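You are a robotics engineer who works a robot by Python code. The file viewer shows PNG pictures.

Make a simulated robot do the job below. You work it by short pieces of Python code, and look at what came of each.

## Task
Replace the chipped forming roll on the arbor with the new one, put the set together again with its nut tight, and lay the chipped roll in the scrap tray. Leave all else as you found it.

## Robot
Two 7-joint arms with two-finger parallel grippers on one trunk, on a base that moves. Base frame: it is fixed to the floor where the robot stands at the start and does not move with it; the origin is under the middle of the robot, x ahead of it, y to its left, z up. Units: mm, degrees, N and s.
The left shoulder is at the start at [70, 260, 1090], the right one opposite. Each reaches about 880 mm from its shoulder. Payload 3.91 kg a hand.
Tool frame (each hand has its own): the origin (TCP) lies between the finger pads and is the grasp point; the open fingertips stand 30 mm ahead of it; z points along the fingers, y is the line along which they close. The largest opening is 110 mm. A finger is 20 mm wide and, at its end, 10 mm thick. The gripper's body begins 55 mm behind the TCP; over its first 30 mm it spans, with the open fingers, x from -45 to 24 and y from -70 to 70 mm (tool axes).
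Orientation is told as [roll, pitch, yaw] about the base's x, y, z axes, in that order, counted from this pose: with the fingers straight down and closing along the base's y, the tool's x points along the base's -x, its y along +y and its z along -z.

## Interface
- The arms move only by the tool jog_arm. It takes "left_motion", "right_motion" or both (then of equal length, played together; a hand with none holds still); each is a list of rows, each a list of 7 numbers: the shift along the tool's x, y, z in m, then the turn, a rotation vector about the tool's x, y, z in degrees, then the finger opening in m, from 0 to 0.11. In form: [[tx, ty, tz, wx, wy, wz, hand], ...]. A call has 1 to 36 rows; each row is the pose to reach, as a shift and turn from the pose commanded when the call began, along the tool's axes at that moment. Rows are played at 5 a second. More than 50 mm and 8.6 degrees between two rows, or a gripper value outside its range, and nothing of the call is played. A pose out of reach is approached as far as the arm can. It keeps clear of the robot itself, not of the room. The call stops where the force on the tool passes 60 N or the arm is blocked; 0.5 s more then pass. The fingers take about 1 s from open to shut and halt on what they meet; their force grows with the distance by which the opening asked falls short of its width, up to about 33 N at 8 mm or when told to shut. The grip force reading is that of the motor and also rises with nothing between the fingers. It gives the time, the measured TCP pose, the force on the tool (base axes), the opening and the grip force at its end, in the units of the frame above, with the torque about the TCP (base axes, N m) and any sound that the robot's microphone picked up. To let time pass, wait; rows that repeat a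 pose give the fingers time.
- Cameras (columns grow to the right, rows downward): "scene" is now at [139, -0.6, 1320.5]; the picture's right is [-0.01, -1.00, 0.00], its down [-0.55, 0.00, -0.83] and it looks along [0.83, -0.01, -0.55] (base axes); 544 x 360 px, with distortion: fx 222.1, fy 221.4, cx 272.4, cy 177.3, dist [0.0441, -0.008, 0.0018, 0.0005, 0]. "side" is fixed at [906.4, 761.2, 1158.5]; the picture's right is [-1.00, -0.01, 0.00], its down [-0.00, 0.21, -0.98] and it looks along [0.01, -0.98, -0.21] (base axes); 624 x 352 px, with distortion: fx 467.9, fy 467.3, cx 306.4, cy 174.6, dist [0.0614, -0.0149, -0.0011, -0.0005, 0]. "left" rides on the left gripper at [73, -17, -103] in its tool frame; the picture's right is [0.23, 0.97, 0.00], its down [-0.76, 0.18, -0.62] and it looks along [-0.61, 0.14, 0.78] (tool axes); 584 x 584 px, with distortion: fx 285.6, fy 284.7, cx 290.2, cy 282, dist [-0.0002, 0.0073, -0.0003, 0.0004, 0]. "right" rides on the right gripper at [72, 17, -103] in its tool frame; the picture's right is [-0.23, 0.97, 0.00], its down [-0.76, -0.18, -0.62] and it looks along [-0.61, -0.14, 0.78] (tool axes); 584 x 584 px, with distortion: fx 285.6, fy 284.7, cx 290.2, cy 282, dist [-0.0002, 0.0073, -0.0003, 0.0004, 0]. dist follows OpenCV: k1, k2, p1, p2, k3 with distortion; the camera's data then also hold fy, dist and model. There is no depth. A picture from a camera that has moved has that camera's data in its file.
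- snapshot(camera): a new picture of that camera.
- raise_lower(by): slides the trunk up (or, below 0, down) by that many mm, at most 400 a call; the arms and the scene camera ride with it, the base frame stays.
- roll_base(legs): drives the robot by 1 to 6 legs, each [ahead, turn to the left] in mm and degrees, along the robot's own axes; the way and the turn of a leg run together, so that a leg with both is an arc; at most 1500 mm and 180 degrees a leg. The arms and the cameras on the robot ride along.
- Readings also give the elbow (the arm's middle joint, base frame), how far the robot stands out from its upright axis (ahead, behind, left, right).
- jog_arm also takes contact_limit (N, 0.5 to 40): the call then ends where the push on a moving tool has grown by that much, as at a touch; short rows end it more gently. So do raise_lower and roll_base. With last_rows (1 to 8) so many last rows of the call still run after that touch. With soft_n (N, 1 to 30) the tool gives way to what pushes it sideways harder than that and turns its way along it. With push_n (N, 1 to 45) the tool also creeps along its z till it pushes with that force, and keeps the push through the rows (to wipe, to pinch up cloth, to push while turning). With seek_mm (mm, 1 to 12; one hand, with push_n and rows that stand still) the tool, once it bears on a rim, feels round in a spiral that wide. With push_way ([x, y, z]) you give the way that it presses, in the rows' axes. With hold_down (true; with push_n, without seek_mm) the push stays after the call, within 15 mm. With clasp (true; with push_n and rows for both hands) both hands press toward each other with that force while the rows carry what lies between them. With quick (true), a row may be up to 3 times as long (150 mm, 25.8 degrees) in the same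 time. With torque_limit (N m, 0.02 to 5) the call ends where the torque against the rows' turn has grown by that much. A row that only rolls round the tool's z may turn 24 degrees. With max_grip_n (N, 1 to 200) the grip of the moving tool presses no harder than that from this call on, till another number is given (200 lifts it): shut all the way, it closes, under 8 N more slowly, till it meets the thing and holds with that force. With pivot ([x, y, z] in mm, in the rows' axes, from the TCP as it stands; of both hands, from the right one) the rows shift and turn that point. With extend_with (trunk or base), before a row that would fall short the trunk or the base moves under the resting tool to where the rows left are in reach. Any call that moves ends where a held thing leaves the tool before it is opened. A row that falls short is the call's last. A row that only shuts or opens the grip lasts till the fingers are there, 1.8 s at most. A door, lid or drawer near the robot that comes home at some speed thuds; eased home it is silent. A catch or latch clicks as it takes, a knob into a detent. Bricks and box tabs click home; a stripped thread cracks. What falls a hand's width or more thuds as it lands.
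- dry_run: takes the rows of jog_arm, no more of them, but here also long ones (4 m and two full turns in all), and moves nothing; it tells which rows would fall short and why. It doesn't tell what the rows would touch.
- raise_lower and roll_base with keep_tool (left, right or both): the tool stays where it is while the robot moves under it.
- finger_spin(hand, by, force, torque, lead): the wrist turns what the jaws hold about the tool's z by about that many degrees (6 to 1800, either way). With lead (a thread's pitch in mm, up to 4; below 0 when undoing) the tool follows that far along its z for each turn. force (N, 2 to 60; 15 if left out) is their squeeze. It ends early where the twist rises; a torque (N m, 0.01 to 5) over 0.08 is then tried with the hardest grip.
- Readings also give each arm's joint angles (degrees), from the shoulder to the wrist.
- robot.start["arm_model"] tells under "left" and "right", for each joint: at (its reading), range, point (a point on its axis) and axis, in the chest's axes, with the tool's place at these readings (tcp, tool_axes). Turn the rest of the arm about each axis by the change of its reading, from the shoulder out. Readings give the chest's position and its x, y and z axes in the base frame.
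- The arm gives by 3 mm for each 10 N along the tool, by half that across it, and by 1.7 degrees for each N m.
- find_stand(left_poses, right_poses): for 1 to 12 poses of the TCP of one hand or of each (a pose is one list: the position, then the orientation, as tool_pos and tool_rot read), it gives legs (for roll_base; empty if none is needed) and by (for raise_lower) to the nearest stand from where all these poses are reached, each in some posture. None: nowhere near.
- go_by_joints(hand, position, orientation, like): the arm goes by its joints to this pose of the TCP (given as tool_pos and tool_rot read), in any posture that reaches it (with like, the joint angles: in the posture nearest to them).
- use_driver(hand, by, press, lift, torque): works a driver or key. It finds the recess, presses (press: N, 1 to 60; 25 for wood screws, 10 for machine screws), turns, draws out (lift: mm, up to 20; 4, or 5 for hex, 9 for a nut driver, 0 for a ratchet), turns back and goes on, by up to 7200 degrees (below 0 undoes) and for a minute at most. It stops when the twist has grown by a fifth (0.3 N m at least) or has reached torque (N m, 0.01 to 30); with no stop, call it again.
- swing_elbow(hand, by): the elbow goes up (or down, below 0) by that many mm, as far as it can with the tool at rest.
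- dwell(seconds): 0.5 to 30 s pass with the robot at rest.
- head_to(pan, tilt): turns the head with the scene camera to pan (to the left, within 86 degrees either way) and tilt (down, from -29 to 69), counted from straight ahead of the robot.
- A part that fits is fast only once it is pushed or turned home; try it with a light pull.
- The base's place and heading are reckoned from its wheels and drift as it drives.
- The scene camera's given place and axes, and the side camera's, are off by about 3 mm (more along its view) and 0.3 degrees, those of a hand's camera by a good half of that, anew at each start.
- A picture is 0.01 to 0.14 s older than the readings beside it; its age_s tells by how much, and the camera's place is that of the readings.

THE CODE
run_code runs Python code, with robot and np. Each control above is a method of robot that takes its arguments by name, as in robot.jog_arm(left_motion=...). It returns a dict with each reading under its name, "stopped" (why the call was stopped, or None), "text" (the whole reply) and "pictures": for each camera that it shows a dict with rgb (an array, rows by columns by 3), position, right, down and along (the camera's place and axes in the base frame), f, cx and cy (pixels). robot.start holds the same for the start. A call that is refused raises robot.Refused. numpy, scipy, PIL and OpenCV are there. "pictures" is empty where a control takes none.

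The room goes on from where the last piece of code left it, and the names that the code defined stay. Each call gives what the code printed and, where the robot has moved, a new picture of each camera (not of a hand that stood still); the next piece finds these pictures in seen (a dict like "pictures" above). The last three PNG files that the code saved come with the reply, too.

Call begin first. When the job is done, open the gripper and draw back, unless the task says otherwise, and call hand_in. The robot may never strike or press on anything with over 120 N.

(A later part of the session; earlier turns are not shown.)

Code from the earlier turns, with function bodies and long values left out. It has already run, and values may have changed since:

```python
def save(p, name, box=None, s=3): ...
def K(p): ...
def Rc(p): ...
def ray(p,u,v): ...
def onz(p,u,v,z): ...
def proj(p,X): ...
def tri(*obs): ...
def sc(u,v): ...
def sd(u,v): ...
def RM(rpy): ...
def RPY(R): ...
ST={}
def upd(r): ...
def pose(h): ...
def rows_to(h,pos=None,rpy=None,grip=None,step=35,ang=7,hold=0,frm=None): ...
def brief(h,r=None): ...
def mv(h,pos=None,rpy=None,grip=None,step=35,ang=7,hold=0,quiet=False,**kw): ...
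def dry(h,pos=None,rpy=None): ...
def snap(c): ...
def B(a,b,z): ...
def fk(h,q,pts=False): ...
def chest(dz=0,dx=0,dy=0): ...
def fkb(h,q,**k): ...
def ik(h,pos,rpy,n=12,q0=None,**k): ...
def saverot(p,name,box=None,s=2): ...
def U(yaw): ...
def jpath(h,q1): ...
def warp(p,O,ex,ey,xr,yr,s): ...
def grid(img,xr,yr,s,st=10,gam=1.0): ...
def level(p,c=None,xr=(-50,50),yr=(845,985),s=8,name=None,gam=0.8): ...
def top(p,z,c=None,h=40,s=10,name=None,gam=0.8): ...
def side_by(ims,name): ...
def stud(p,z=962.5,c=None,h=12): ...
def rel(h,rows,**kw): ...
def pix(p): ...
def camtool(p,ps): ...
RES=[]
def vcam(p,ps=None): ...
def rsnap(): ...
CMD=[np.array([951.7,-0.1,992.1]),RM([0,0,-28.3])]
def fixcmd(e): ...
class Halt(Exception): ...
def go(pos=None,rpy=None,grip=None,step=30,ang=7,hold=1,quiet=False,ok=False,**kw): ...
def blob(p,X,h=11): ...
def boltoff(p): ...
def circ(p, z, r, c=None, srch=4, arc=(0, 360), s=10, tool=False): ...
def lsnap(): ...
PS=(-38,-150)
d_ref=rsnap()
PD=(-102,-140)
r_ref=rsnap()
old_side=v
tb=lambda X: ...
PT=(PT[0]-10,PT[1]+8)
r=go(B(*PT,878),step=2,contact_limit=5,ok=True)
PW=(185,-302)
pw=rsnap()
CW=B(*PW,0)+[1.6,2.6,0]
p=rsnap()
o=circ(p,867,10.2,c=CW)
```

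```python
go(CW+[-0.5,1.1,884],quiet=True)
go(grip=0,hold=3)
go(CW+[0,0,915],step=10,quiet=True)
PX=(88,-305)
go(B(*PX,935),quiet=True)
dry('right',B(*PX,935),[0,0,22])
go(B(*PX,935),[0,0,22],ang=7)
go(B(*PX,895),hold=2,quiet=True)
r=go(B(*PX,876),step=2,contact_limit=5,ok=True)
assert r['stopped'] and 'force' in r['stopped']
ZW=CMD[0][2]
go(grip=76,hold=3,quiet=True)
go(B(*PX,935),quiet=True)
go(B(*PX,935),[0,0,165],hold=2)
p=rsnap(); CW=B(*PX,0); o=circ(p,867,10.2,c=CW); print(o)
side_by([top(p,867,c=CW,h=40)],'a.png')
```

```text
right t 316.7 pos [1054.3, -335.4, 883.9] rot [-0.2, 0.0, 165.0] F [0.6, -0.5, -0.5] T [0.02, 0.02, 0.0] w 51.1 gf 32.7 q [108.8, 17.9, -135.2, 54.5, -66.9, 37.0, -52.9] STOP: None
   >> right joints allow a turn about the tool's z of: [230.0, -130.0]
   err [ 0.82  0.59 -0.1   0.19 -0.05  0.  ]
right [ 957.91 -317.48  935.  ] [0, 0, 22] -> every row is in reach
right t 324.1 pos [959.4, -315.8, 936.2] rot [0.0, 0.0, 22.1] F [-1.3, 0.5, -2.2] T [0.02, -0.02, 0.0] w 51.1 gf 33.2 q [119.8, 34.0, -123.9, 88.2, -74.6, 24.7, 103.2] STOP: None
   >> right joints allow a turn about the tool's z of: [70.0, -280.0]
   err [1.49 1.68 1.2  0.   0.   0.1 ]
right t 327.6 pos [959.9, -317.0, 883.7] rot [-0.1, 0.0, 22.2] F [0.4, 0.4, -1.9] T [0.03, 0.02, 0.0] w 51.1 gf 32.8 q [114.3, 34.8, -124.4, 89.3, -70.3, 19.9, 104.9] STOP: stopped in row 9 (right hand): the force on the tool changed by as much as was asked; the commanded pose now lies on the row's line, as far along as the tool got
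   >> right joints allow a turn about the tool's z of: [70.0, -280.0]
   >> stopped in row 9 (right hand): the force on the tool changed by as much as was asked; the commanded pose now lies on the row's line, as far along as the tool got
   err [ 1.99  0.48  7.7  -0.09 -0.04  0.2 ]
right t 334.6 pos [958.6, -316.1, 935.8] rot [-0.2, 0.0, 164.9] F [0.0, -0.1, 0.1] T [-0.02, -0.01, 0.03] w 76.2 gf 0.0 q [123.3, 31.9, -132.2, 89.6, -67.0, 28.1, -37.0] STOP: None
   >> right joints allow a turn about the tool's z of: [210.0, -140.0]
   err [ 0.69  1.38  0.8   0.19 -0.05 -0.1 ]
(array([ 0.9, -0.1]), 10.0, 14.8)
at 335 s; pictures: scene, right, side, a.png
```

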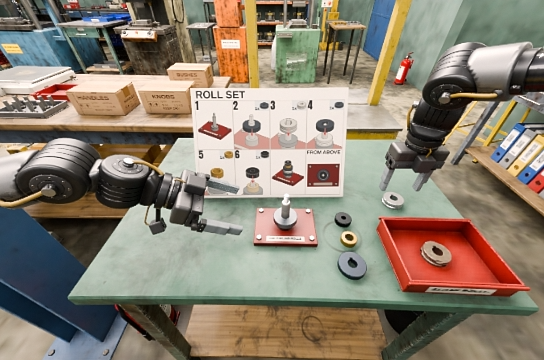

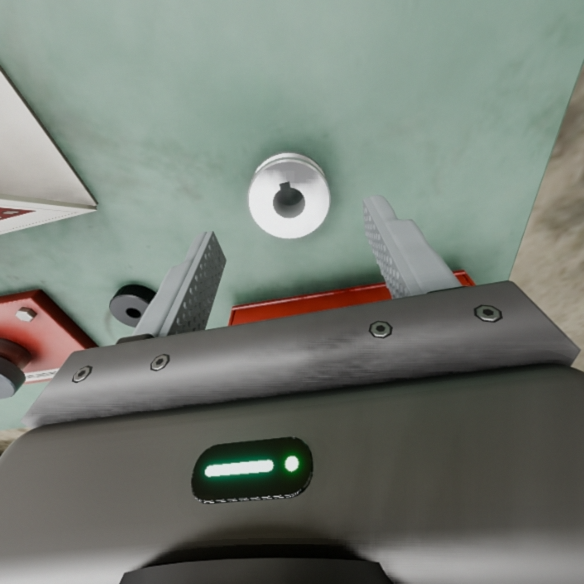

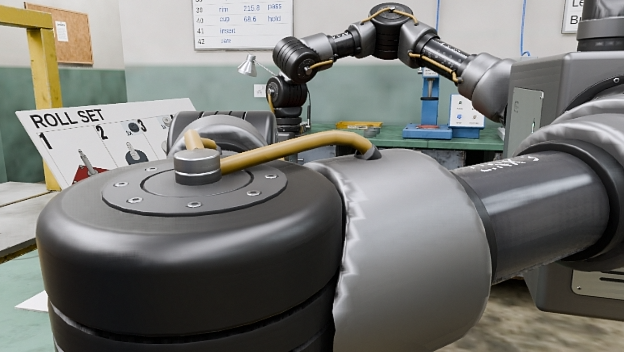

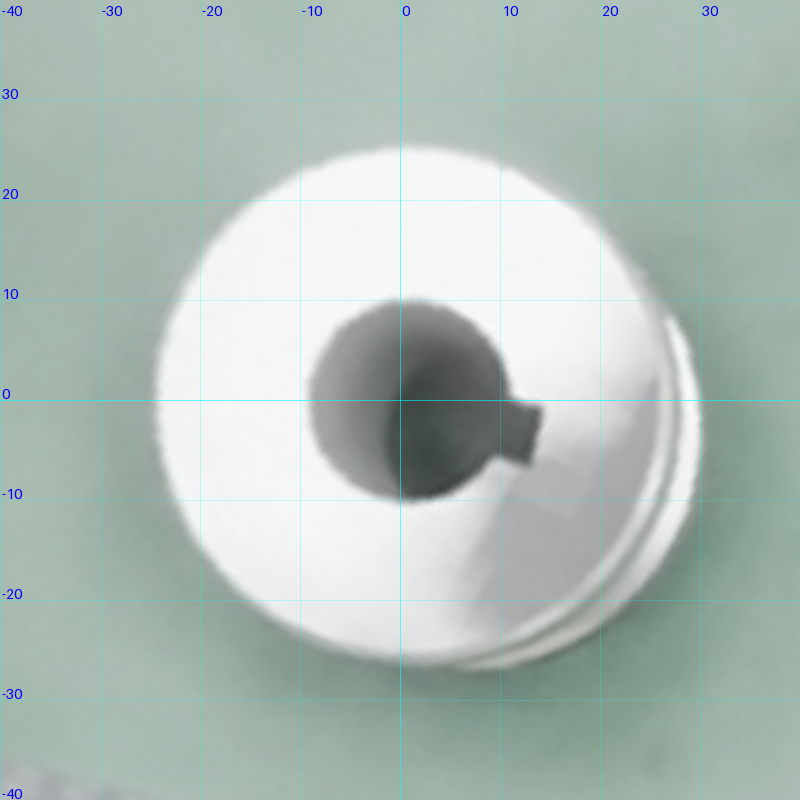

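```python
go(CW+[0.6,0,884],step=8,contact_limit=8,quiet=True)
p=rsnap(); o=circ(p,867.5,10.2,c=CW+[0.6,0,0]); print(o)
go(CMD[0]+np.r_[o[0],0],quiet=True)
go(grip=0,hold=3)
go(CMD[0]+[0,0,30],step=10,quiet=True)
go(B(40,-305,1018),quiet=True)
go(B(0,0,1018),quiet=True)
go(B(0,0,1008),hold=2)
w_ref=rsnap(); v=lsnap(); boltoff(w_ref); boltoff(r_ref)
print(circ(w_ref,992,10.2),circ(r_ref,992,10.2))
side_by([top(r_ref,992,h=35,s=10),top(w_ref,992,h=35,s=10)],'a.png')
side_by([level(old_side,yr=(930,1010),xr=(-35,35),s=10),level(v,yr=(930,1010),xr=(-35,35),s=10)],'b.png'); print(np.array(RES))
```

```text
(array([-0.1,  0.1]), 10.2, 14.8)
right t 339.2 pos [959.2, -316.1, 883.2] rot [-0.2, 0.0, 164.8] F [-1.1, 1.0, 1.1] T [-0.03, -0.01, 0.02] w 50.0 gf 33.1 q [116.3, 33.7, -128.6, 89.7, -66.7, 21.9, -36.7] STOP: None
   >> right joints allow a turn about the tool's z of: [210.0, -140.0]
   err [ 0.79  1.28 -0.8   0.19 -0.05 -0.2 ]
right t 345.6 pos [951.7, -0.0, 1008.6] rot [-0.2, 0.0, 164.8] F [1.1, 0.0, -2.0] T [-0.01, 0.02, -0.04] w 50.0 gf 33.3 q [126.2, 3.4, -108.1, 95.8, -70.2, 34.5, 2.9] STOP: None
   >> right joints allow a turn about the tool's z of: [170.0, -190.0]
   err [-0.15  0.1   0.6   0.19 -0.05 -0.2 ]
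bolts [[-0.6, -0.9], [-0.5, -0.5], [-0.4, -0.6]]
bolts [[-0.3, -0.2], [-0.5, -0.2], [-0.6, -0.1]]
(array([ 0.7, -0.4]), 10.2, 11.5) (array([-0.4,  0.2]), 10.2, 13.5)
level: cam z 950.8 dist 259.0 right [-1.    0.02  0.  ]
level: cam z 950.8 dist 259.0 right [-1.    0.02  0.  ]
[[ 1.49  0.68 -0.3  -0.09 -0.04  0.2 ]
 [ 0.59  1.38  0.4  -0.09 -0.04  0.2 ]
 [ 0.69  1.38  0.8   0.19 -0.05 -0.1 ]
 [ 1.39  0.68 -0.1   0.12  0.07 -0.2 ]
 [ 0.69  1.28 -0.7   0.1  -0.03 -0.2 ]
 [ 0.79  1.28 -0.8   0.19 -0.05 -0.2 ]
 [ 0.09  0.68 -1.5   0.19 -0.05 -0.2 ]
 [-0.35  0.46  0.4   0.19 -0.05 -0.2 ]
 [-0.35 -0.3   0.7   0.19 -0.05 -0.2 ]
 [-0.15  0.1   0.6   0.19 -0.05 -0.2 ]]
at 346 s; pictures: scene, right, side, a.png, b.png
```

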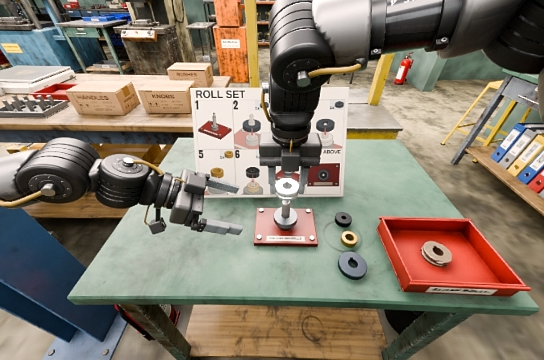

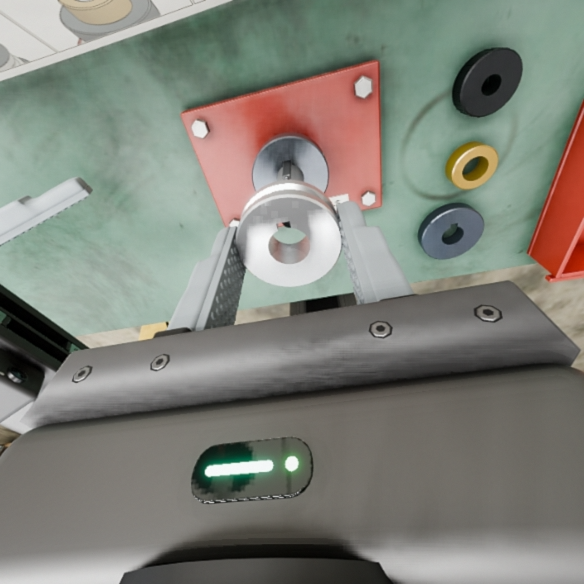

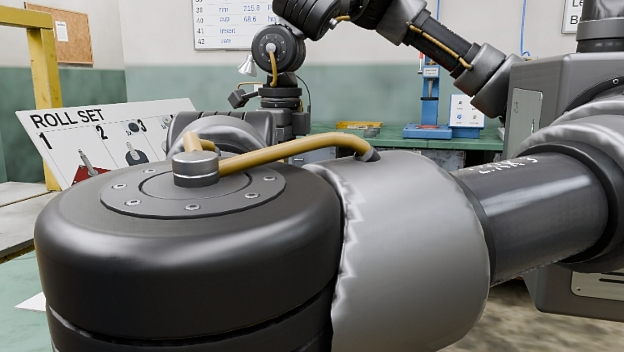

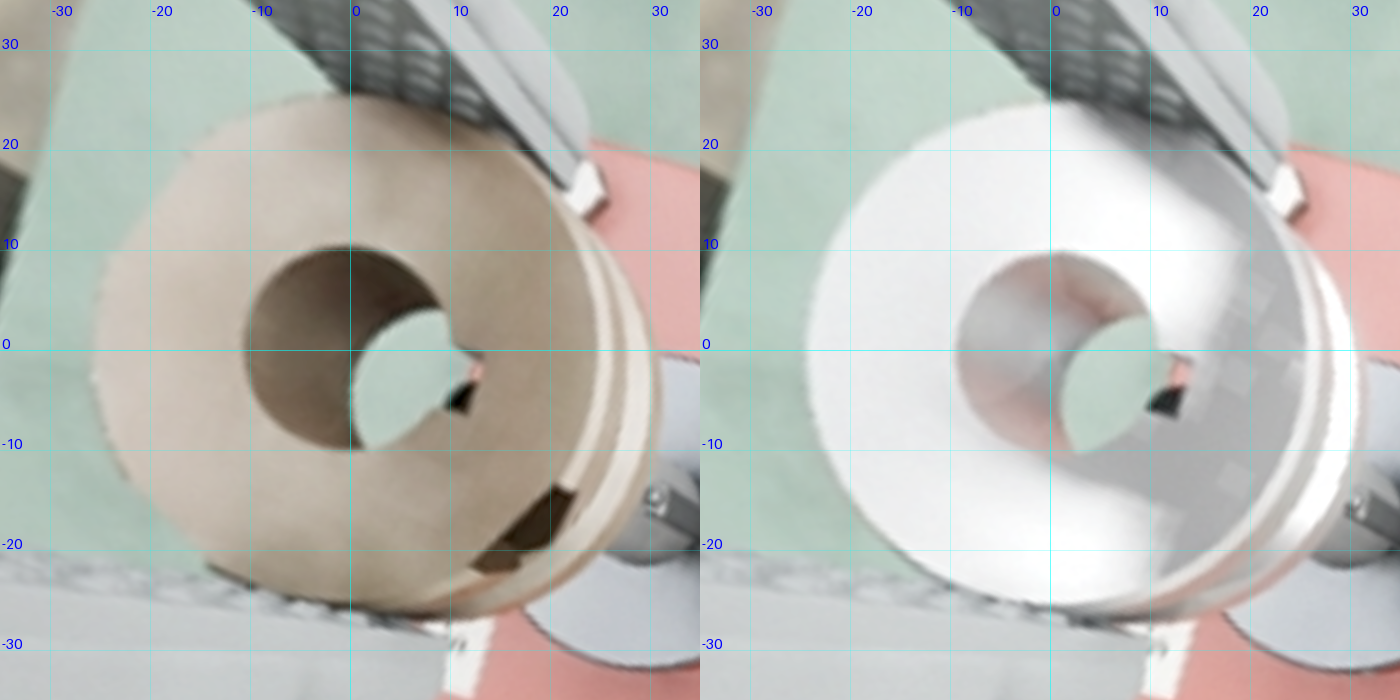

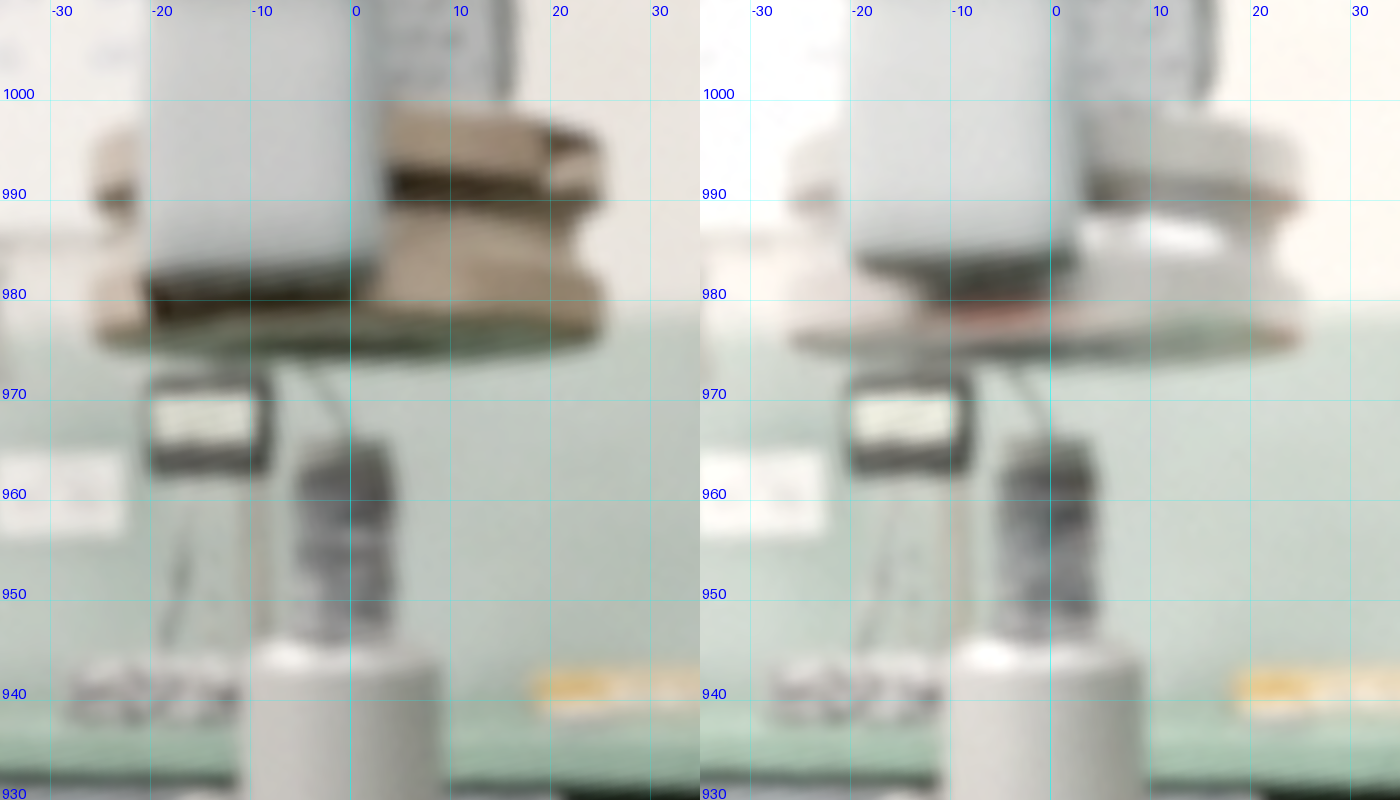

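```python
OFF=np.array([-0.6,0.1,0])
go(B(0,0,985)+OFF,step=6,contact_limit=6,quiet=True)
r=go(B(0,0,966)+OFF,step=1.5,hold=2,contact_limit=8,ok=True)
p=rsnap(); v=lsnap(); side_by([level(v,yr=(890,990)),top(p,CMD[0][2]-16.5,h=40,s=10)],'a.png')
```

```text
right t 350.1 pos [951.6, 0.2, 966.8] rot [-0.1, 0.0, 164.8] F [-0.1, -0.6, -2.7] T [-0.02, 0.03, 0.0] w 50.0 gf 33.1 q [122.4, 3.3, -109.9, 98.2, -67.4, 29.6, 5.3] STOP: None
   >> right joints allow a turn about the tool's z of: [170.0, -190.0]
   err [ 0.35  0.2   0.8   0.1  -0.03 -0.2 ]
level: cam z 950.8 dist 259.0 right [-1.    0.02  0.  ]
at 350 s; pictures: scene, right, side, a.png
```

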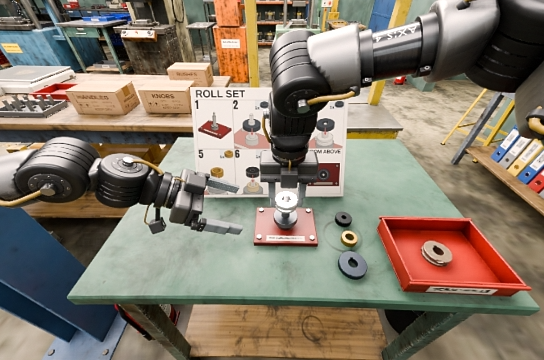

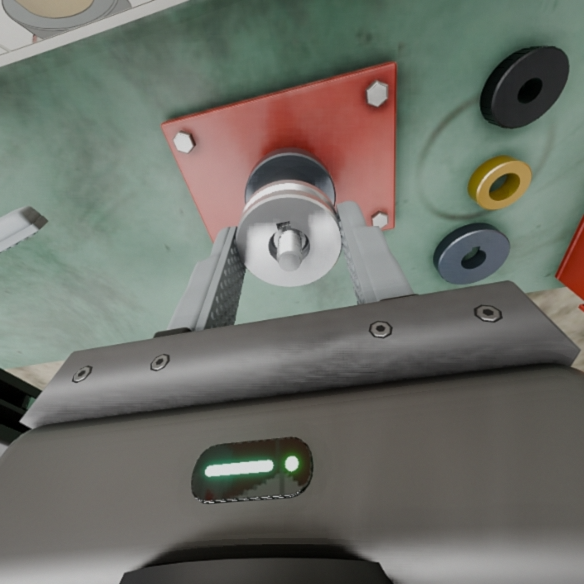

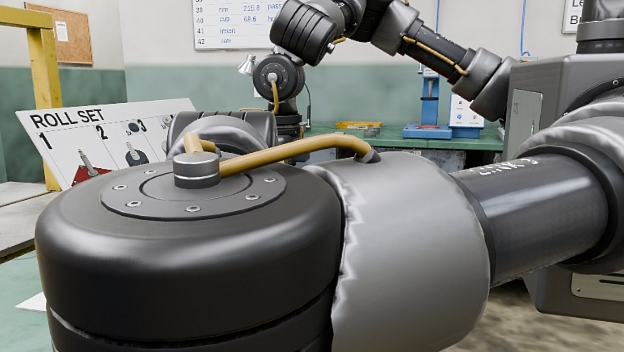

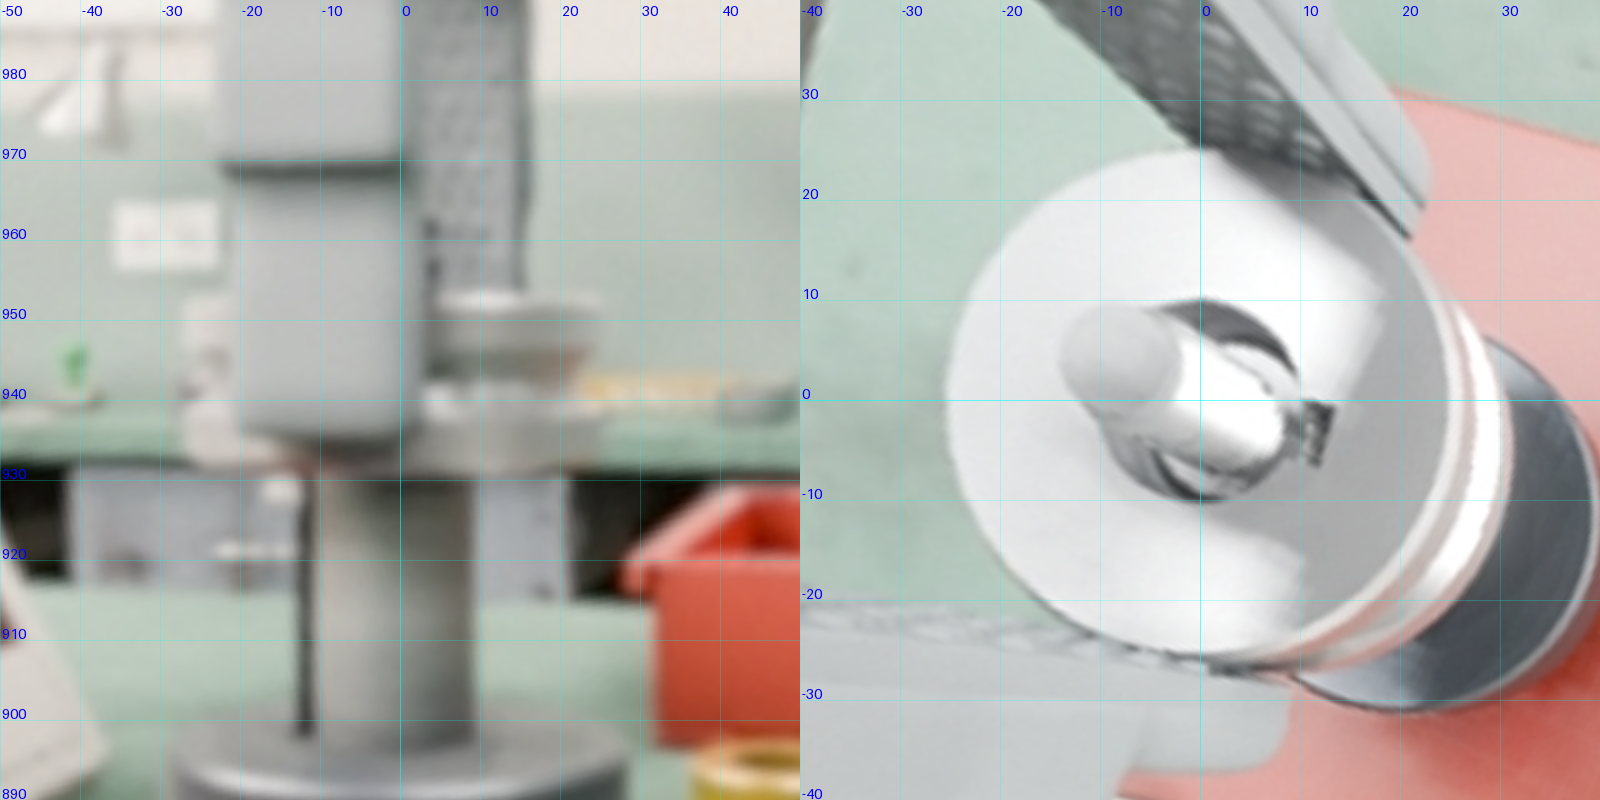

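```python
r=go(B(0,0,950)+OFF,step=1.5,hold=1,contact_limit=8,ok=True)
if not r['stopped']:
    r=go(B(0,0,926)+OFF,step=1.5,hold=1,contact_limit=8,ok=True)
p=rsnap(); v=lsnap(); side_by([level(v,yr=(870,970)),top(p,CMD[0][2]-16.5,h=40,s=10)],'a.png')
```

```text
right t 352.8 pos [951.1, 0.1, 950.4] rot [-0.2, 0.0, 164.8] F [0.4, -0.1, -1.7] T [-0.03, 0.03, 0.02] w 50.0 gf 33.3 q [120.7, 3.3, -110.4, 98.9, -66.7, 27.5, 6.0] STOP: None
   >> right joints allow a turn about the tool's z of: [170.0, -190.0]
   err [-0.15  0.1   0.4   0.19 -0.05 -0.2 ]
right t 356.5 pos [951.7, 1.1, 932.2] rot [-0.2, 0.0, 164.8] F [-0.4, -0.5, -2.2] T [-0.03, -0.05, 0.0] w 50.0 gf 33.1 q [118.6, 3.1, -110.9, 99.4, -66.1, 25.2, 6.5] STOP: stopped in row 16 (right hand): the force on the tool changed by as much as was asked; the commanded pose now lies on the row's line, as far along as the tool got
   >> right joints allow a turn about the tool's z of: [170.0, -190.0]
   >> stopped in row 16 (right hand): the force on the tool changed by as much as was asked; the commanded pose now lies on the row's line, as far along as the tool got
   err [ 0.45  1.1   6.2   0.19 -0.05 -0.2 ]
level: cam z 950.8 dist 259.0 right [-1.    0.02  0.  ]
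at 357 s; pictures: scene, right, side, a.png
```

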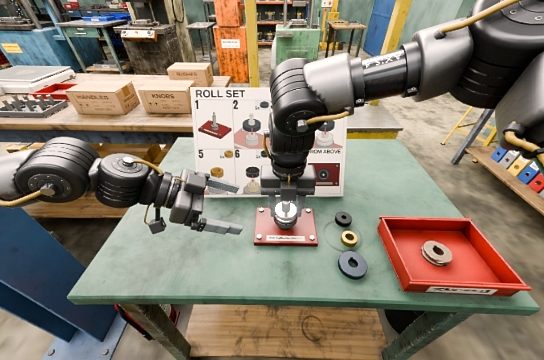

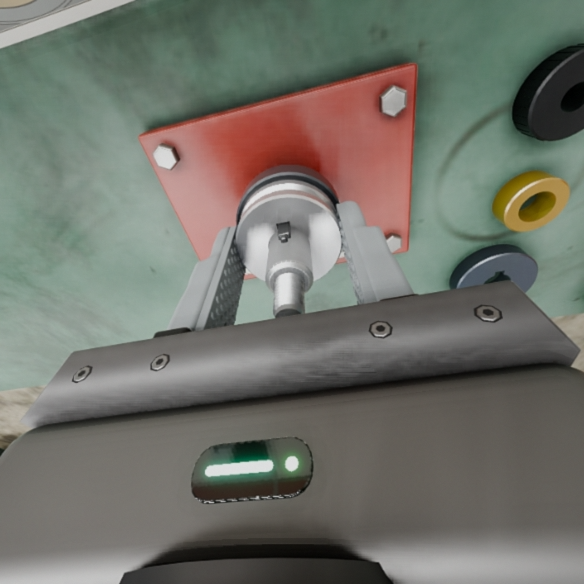

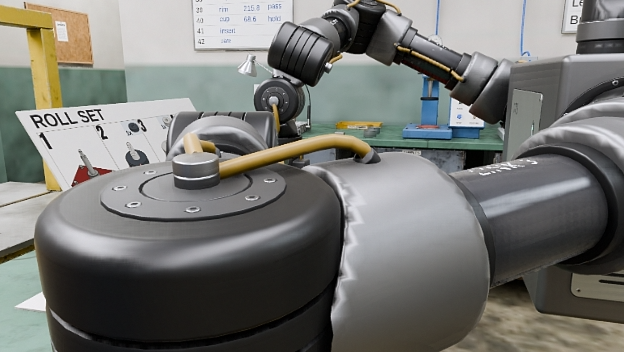

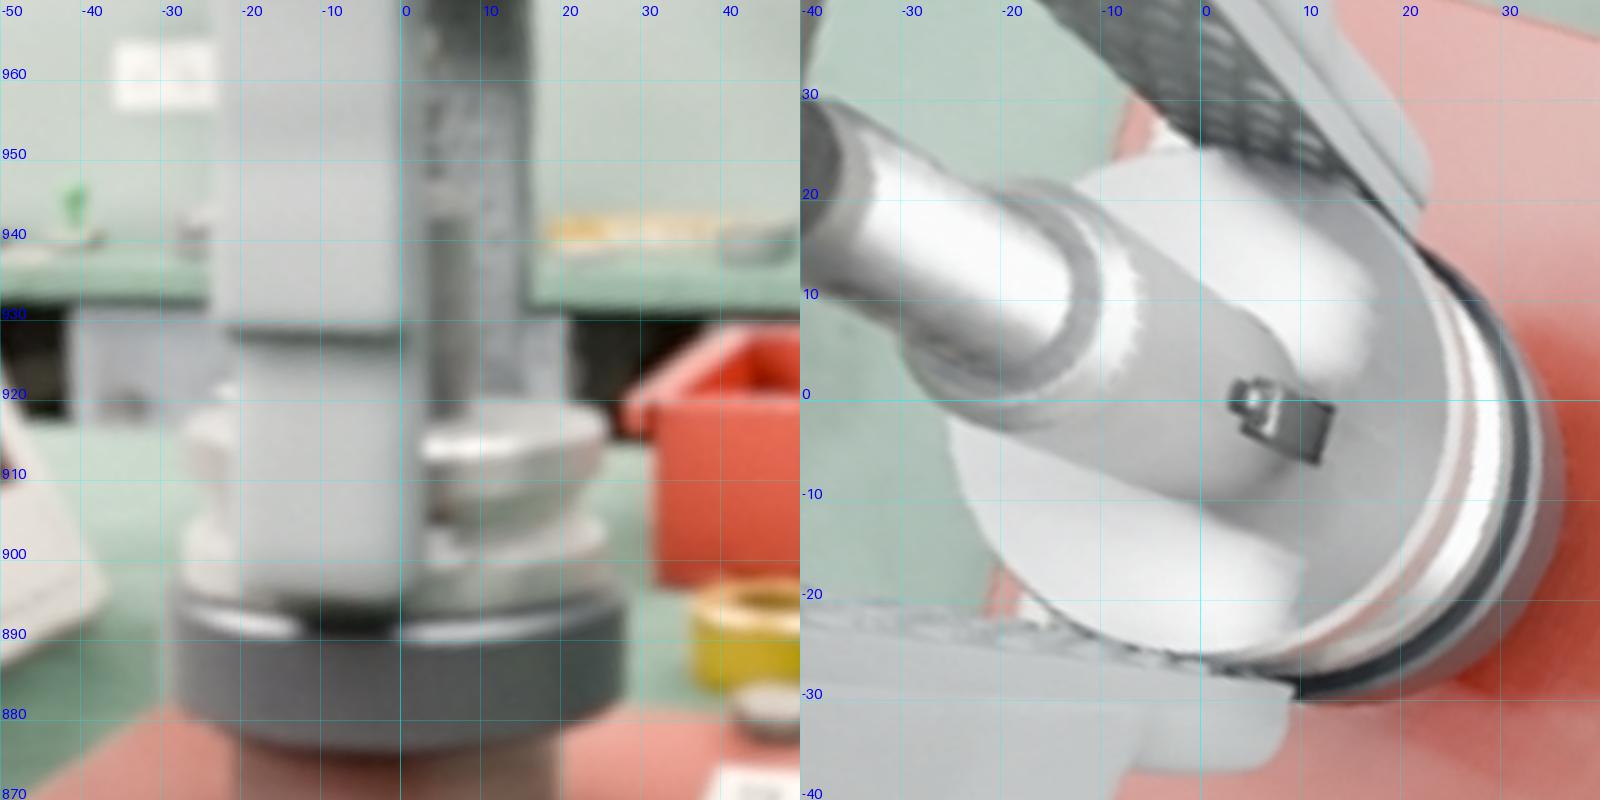

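```python
go(grip=76,hold=3,quiet=True)
go(B(0,0,1015)+OFF,step=20,quiet=True)
v=lsnap(); level(v,yr=(870,970),name='b.png')
go(B(*PD,1015),quiet=True)
go(B(*PD,925),quiet=True)
go(B(*PD,882.5),step=8,contact_limit=8,quiet=True)
p=rsnap(); o=circ(p,862.5,10.2,c=B(*PD,0)); print(o)
assert np.abs(o[0]).max()<3
go(CMD[0]+np.r_[o[0],0],quiet=True)
go(grip=0,hold=3)
go(CMD[0]+[0,0,30],step=10,quiet=True)
go(B(*PD,1015),quiet=True)
go(B(0,0,1015),quiet=True)
go(B(0,0,1005),hold=2)
p=rsnap(); v=lsnap(); boltoff(p); boltoff(d_ref)
print(circ(p,985,10.2),circ(d_ref,985,10.2))
side_by([top(d_ref,985,h=30,s=9),top(p,985,h=30,s=9),level(v,yr=(930,1000),xr=(-32,32),s=8)],'a.png')
```

```text
level: cam z 950.8 dist 259.0 right [-1.    0.02  0.  ]
(array([-0.6, -0.9]), 10.2, 11.2)
right t 366.4 pos [816.7, -109.2, 881.1] rot [-0.2, 0.0, 164.8] F [-1.3, -0.5, 1.1] T [0.0, -0.07, 0.0] w 56.0 gf 33.3 q [114.6, 24.7, -110.1, 135.5, -67.5, 9.2, 18.9] STOP: None
   >> right joints allow a turn about the tool's z of: [150.0, -190.0]
   err [ 0.21  0.63 -1.4   0.19 -0.05 -0.2 ]
right t 371.8 pos [951.9, -0.8, 1003.4] rot [-0.1, 0.0, 164.8] F [-0.2, -0.4, -2.3] T [-0.03, 0.01, -0.01] w 56.0 gf 32.7 q [125.8, 3.5, -107.9, 95.9, -70.5, 34.0, 2.9] STOP: None
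   >> right joints allow a turn about the tool's z of: [170.0, -190.0]
   err [ 0.05 -0.7  -1.6   0.1  -0.03 -0.2 ]
bolts [[-0.5, -0.3], [-0.5, -0.5], [-0.9, -0.6]]
bolts [[-0.8, 1.4], [-0.8, 1.4], [2.0, 5.6], [-0.5, 0.7]]
(array([ 0.1, -0.1]), 10.2, 12.5) (array([-0.1, -0.1]), 10.2, 12.2)
level: cam z 950.8 dist 259.0 right [-1.    0.02  0.  ]
at 372 s; pictures: scene, right, side, b.png, a.png
```

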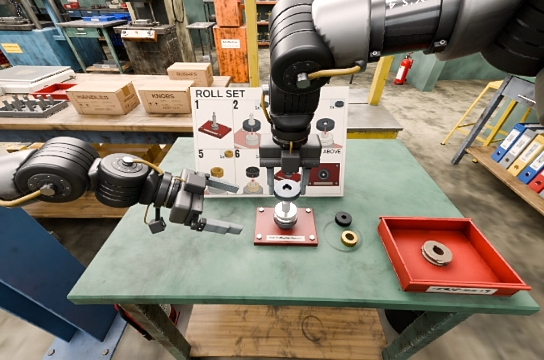

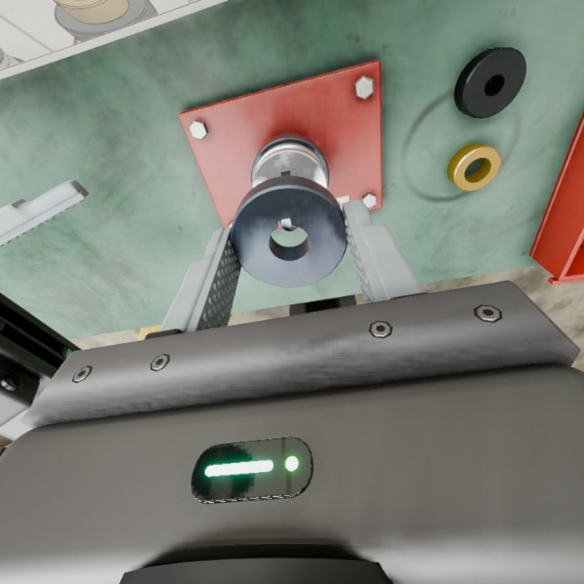

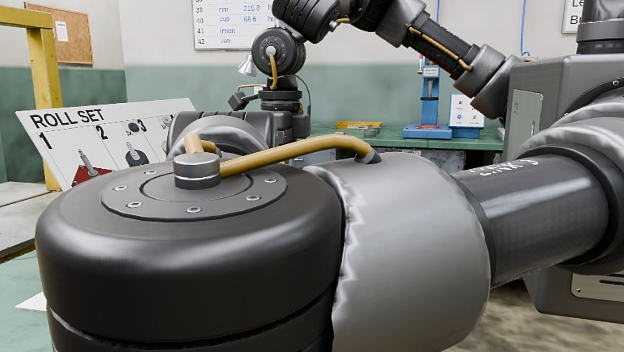

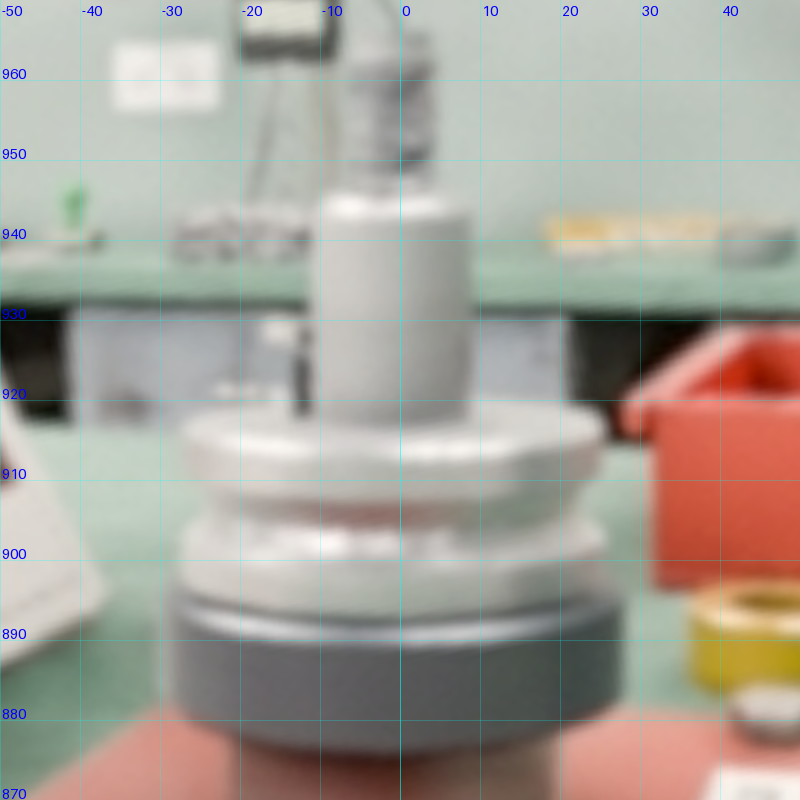

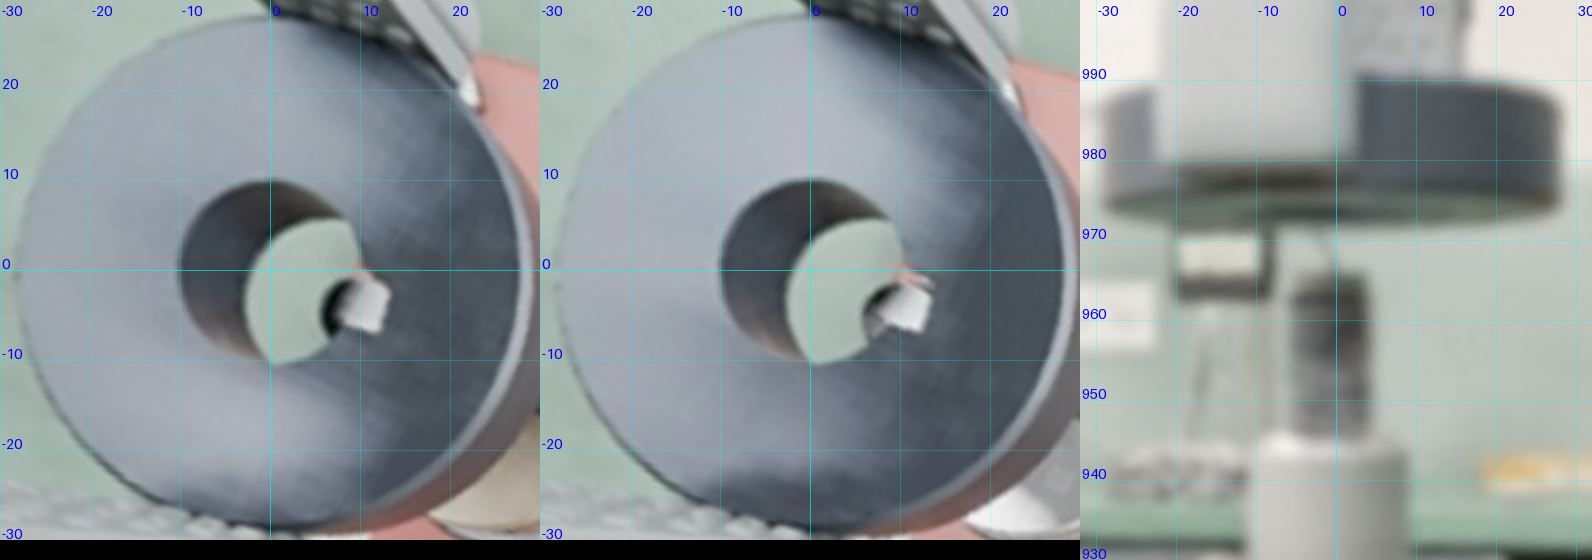

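```python
OFF=np.array([0,-0.2,0])
go(B(0,0,984)+OFF,step=6,contact_limit=6,quiet=True)
r=go(B(0,0,966)+OFF,step=1.5,hold=1,contact_limit=8,ok=True)
if not r['stopped']:
    r=go(B(0,0,944)+OFF,step=1.5,hold=1,contact_limit=8,ok=True)
p=rsnap(); v=lsnap(); side_by([level(v,yr=(870,970)),top(p,CMD[0][2]-20,h=40,s=10)],'a.png')
```

```text
right t 376.1 pos [953.4, 0.3, 966.4] rot [-0.1, 0.0, 164.8] F [-1.1, -0.1, -2.1] T [0.03, -0.01, 0.02] w 56.0 gf 32.6 q [121.6, 3.5, -108.8, 97.9, -68.9, 29.1, 4.8] STOP: None
   >> right joints allow a turn about the tool's z of: [170.0, -190.0]
   err [ 1.55  0.6   0.4   0.1  -0.03 -0.2 ]
right t 379.7 pos [952.5, -0.6, 949.2] rot [-0.1, 0.0, 164.8] F [-0.8, -0.4, -2.3] T [-0.01, 0.01, 0.06] w 56.0 gf 32.5 q [119.7, 3.5, -109.2, 98.5, -68.3, 26.9, 5.4] STOP: stopped in row 16 (right hand): the force on the tool changed by as much as was asked; the commanded pose now lies on the row's line, as far along as the tool got
   >> right joints allow a turn about the tool's z of: [170.0, -190.0]
   >> stopped in row 16 (right hand): the force on the tool changed by as much as was asked; the commanded pose now lies on the row's line, as far along as the tool got
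   err [ 0.65 -0.3   5.2   0.1  -0.03 -0.2 ]
level: cam z 950.8 dist 259.0 right [-1.    0.02  0.  ]
at 380 s; pictures: scene, right, side, a.png
```

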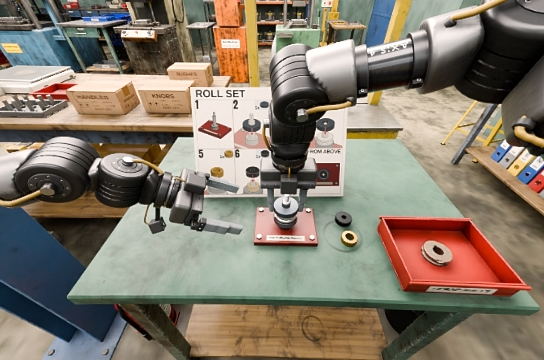

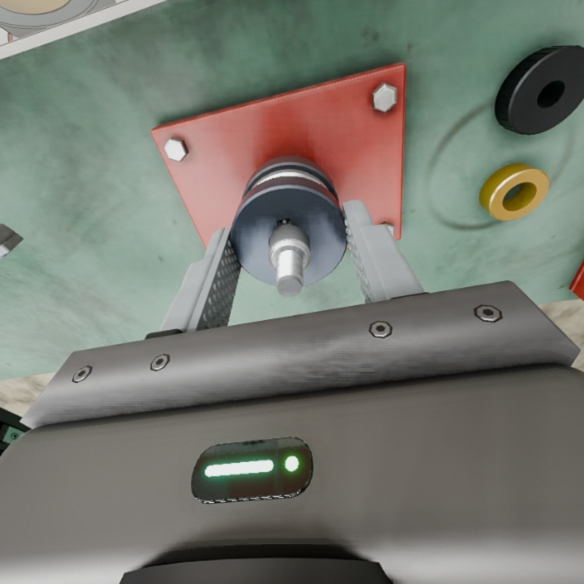

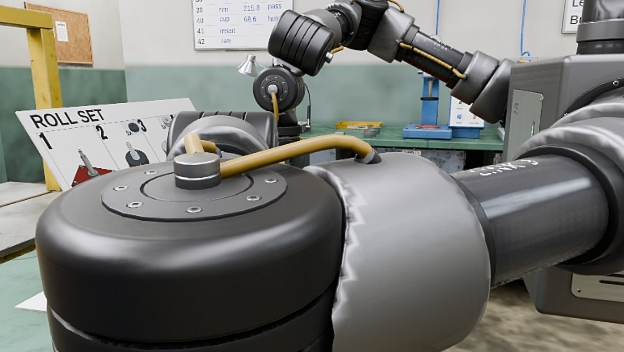

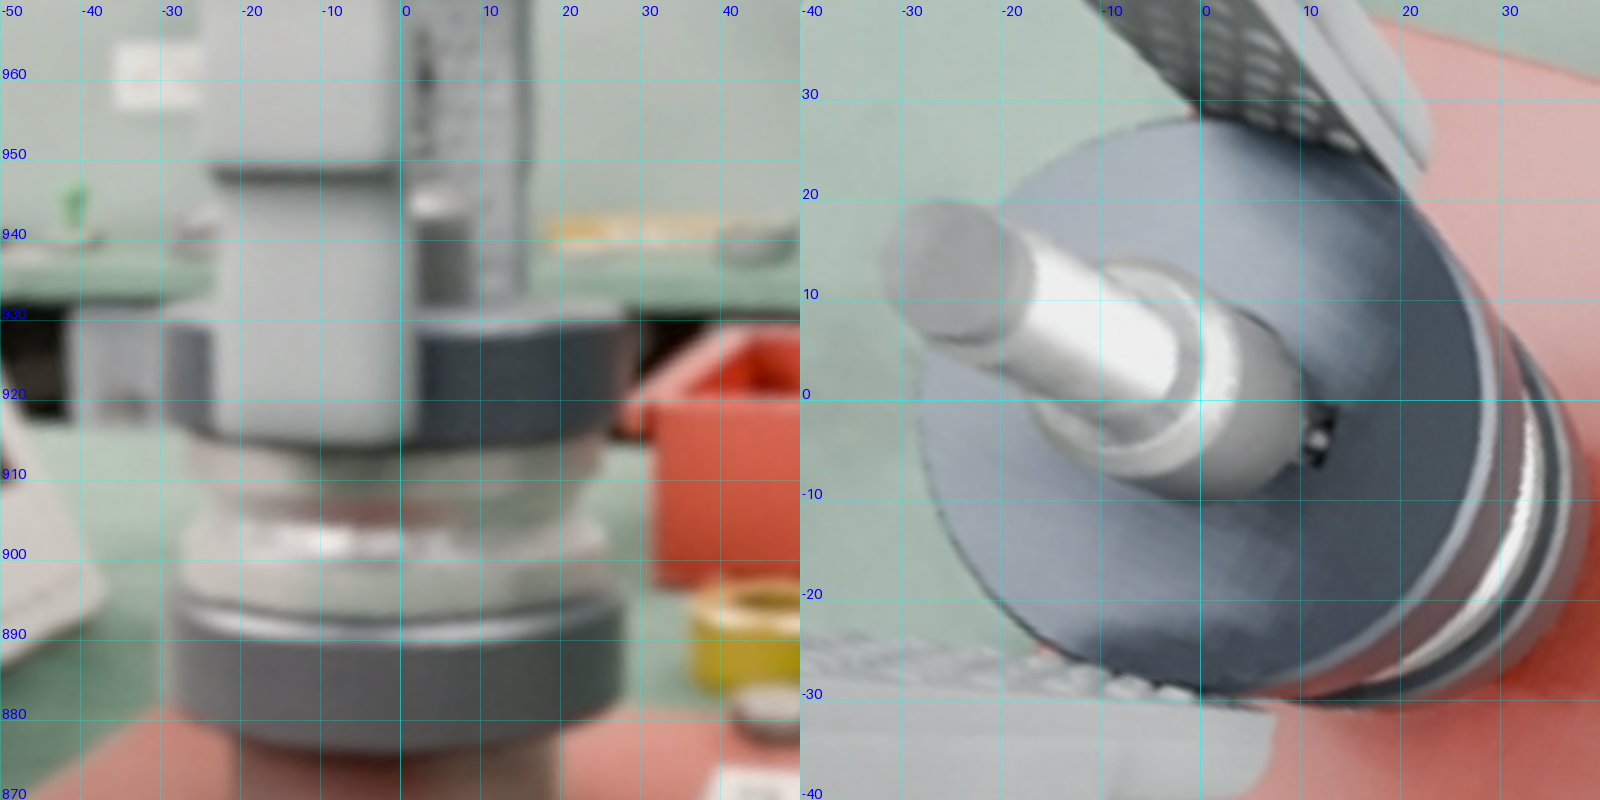

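```python
go(grip=76,hold=3,quiet=True)
go(B(0,0,1015)+OFF,step=20,quiet=True)
go(B(*PS,1015),grip=58,quiet=True)
go(B(*PS,925),quiet=True)
go(B(*PS,883),step=8,contact_limit=8,quiet=True)
p=rsnap(); o=circ(p,863,10.2,c=B(*PS,0)); print(o)
assert np.abs(o[0]).max()<3.8
go(CMD[0]+np.r_[o[0],0],quiet=True)
go(grip=0,hold=3)
go(CMD[0]+[0,0,30],step=10,quiet=True)
go(B(*PS,1015),quiet=True)
go(B(0,0,1015),quiet=True)
go(B(0,0,1005),hold=2)
p=rsnap(); v=lsnap(); boltoff(p)
print(circ(p,985,10.2))
side_by([top(p,985,h=30,s=9),level(v,yr=(930,1000),xr=(-32,32),s=8)],'a.png')
```

```text
(array([-0.8, -0.3]), 10.2, 16.4)
right t 389.6 pos [875.9, -134.3, 883.1] rot [-0.1, -0.1, 164.8] F [-0.3, -0.4, 0.7] T [0.02, 0.03, 0.01] w 34.2 gf 33.2 q [117.1, 24.5, -117.5, 121.9, -64.0, 13.0, 4.6] STOP: None
   >> right joints allow a turn about the tool's z of: [160.0, -180.0]
   err [ 0.38  1.15  0.1   0.12  0.07 -0.2 ]
right t 394.7 pos [951.9, -0.1, 1004.8] rot [0.0, -0.3, 165.0] F [-0.5, 0.3, -0.8] T [-0.03, 0.0, 0.0] w 34.2 gf 32.6 q [126.9, 3.1, -109.8, 96.1, -68.2, 35.0, 3.5] STOP: None
   >> right joints allow a turn about the tool's z of: [170.0, -190.0]
   err [ 0.05  0.   -0.2   0.08  0.29  0.  ]
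bolts [[-0.2, -0.3], [-0.3, -0.3], [1.8, 0.4], [-0.4, -0.4]]
(array([ 0.5, -0.2]), 10.2, 14.1)
level: cam z 950.8 dist 259.0 right [-1.    0.02  0.  ]
at 395 s; pictures: scene, right, side, a.png
```

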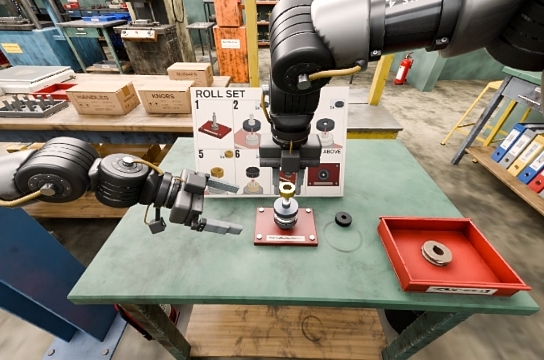

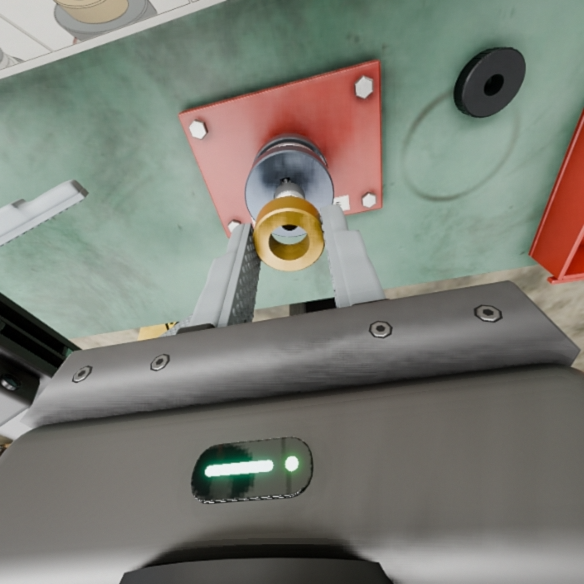

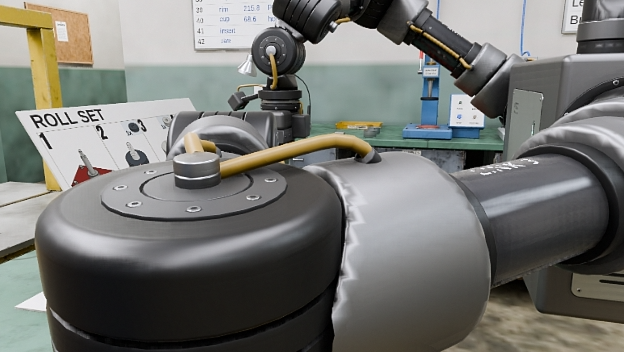

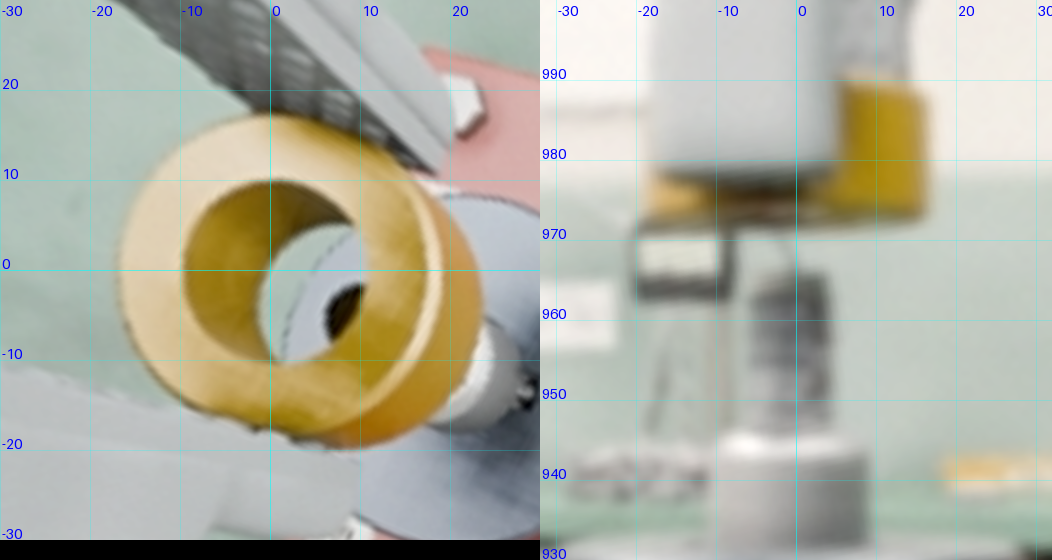

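```python
OFF=np.array([-0.2,0,0])
go(B(0,0,984)+OFF,step=6,contact_limit=6,quiet=True)
r=go(B(0,0,959)+OFF,step=1.5,hold=1,contact_limit=8,ok=True)
p=rsnap(); v=lsnap(); side_by([level(v,yr=(870,970)),top(p,CMD[0][2]-20,h=40,s=10)],'a.png')
```

```text
right t 400.1 pos [952.5, 0.2, 964.2] rot [0.0, -0.4, 165.0] F [-4.0, 1.4, 0.5] T [-0.01, 0.06, -0.05] w 34.2 gf 32.6 q [123.2, 2.9, -111.5, 98.3, -65.5, 30.3, 5.7] STOP: stopped in row 17 (right hand): the force on the tool changed by as much as was asked; the commanded pose now lies on the row's line, as far along as the tool got
   >> right joints allow a turn about the tool's z of: [170.0, -190.0]
   >> stopped in row 17 (right hand): the force on the tool changed by as much as was asked; the commanded pose now lies on the row's line, as far along as the tool got
   err [0.85 0.3  5.2  0.1  0.39 0.  ]
level: cam z 950.8 dist 259.0 right [-1.    0.02  0.  ]
at 400 s; pictures: scene, right, side, a.png
```

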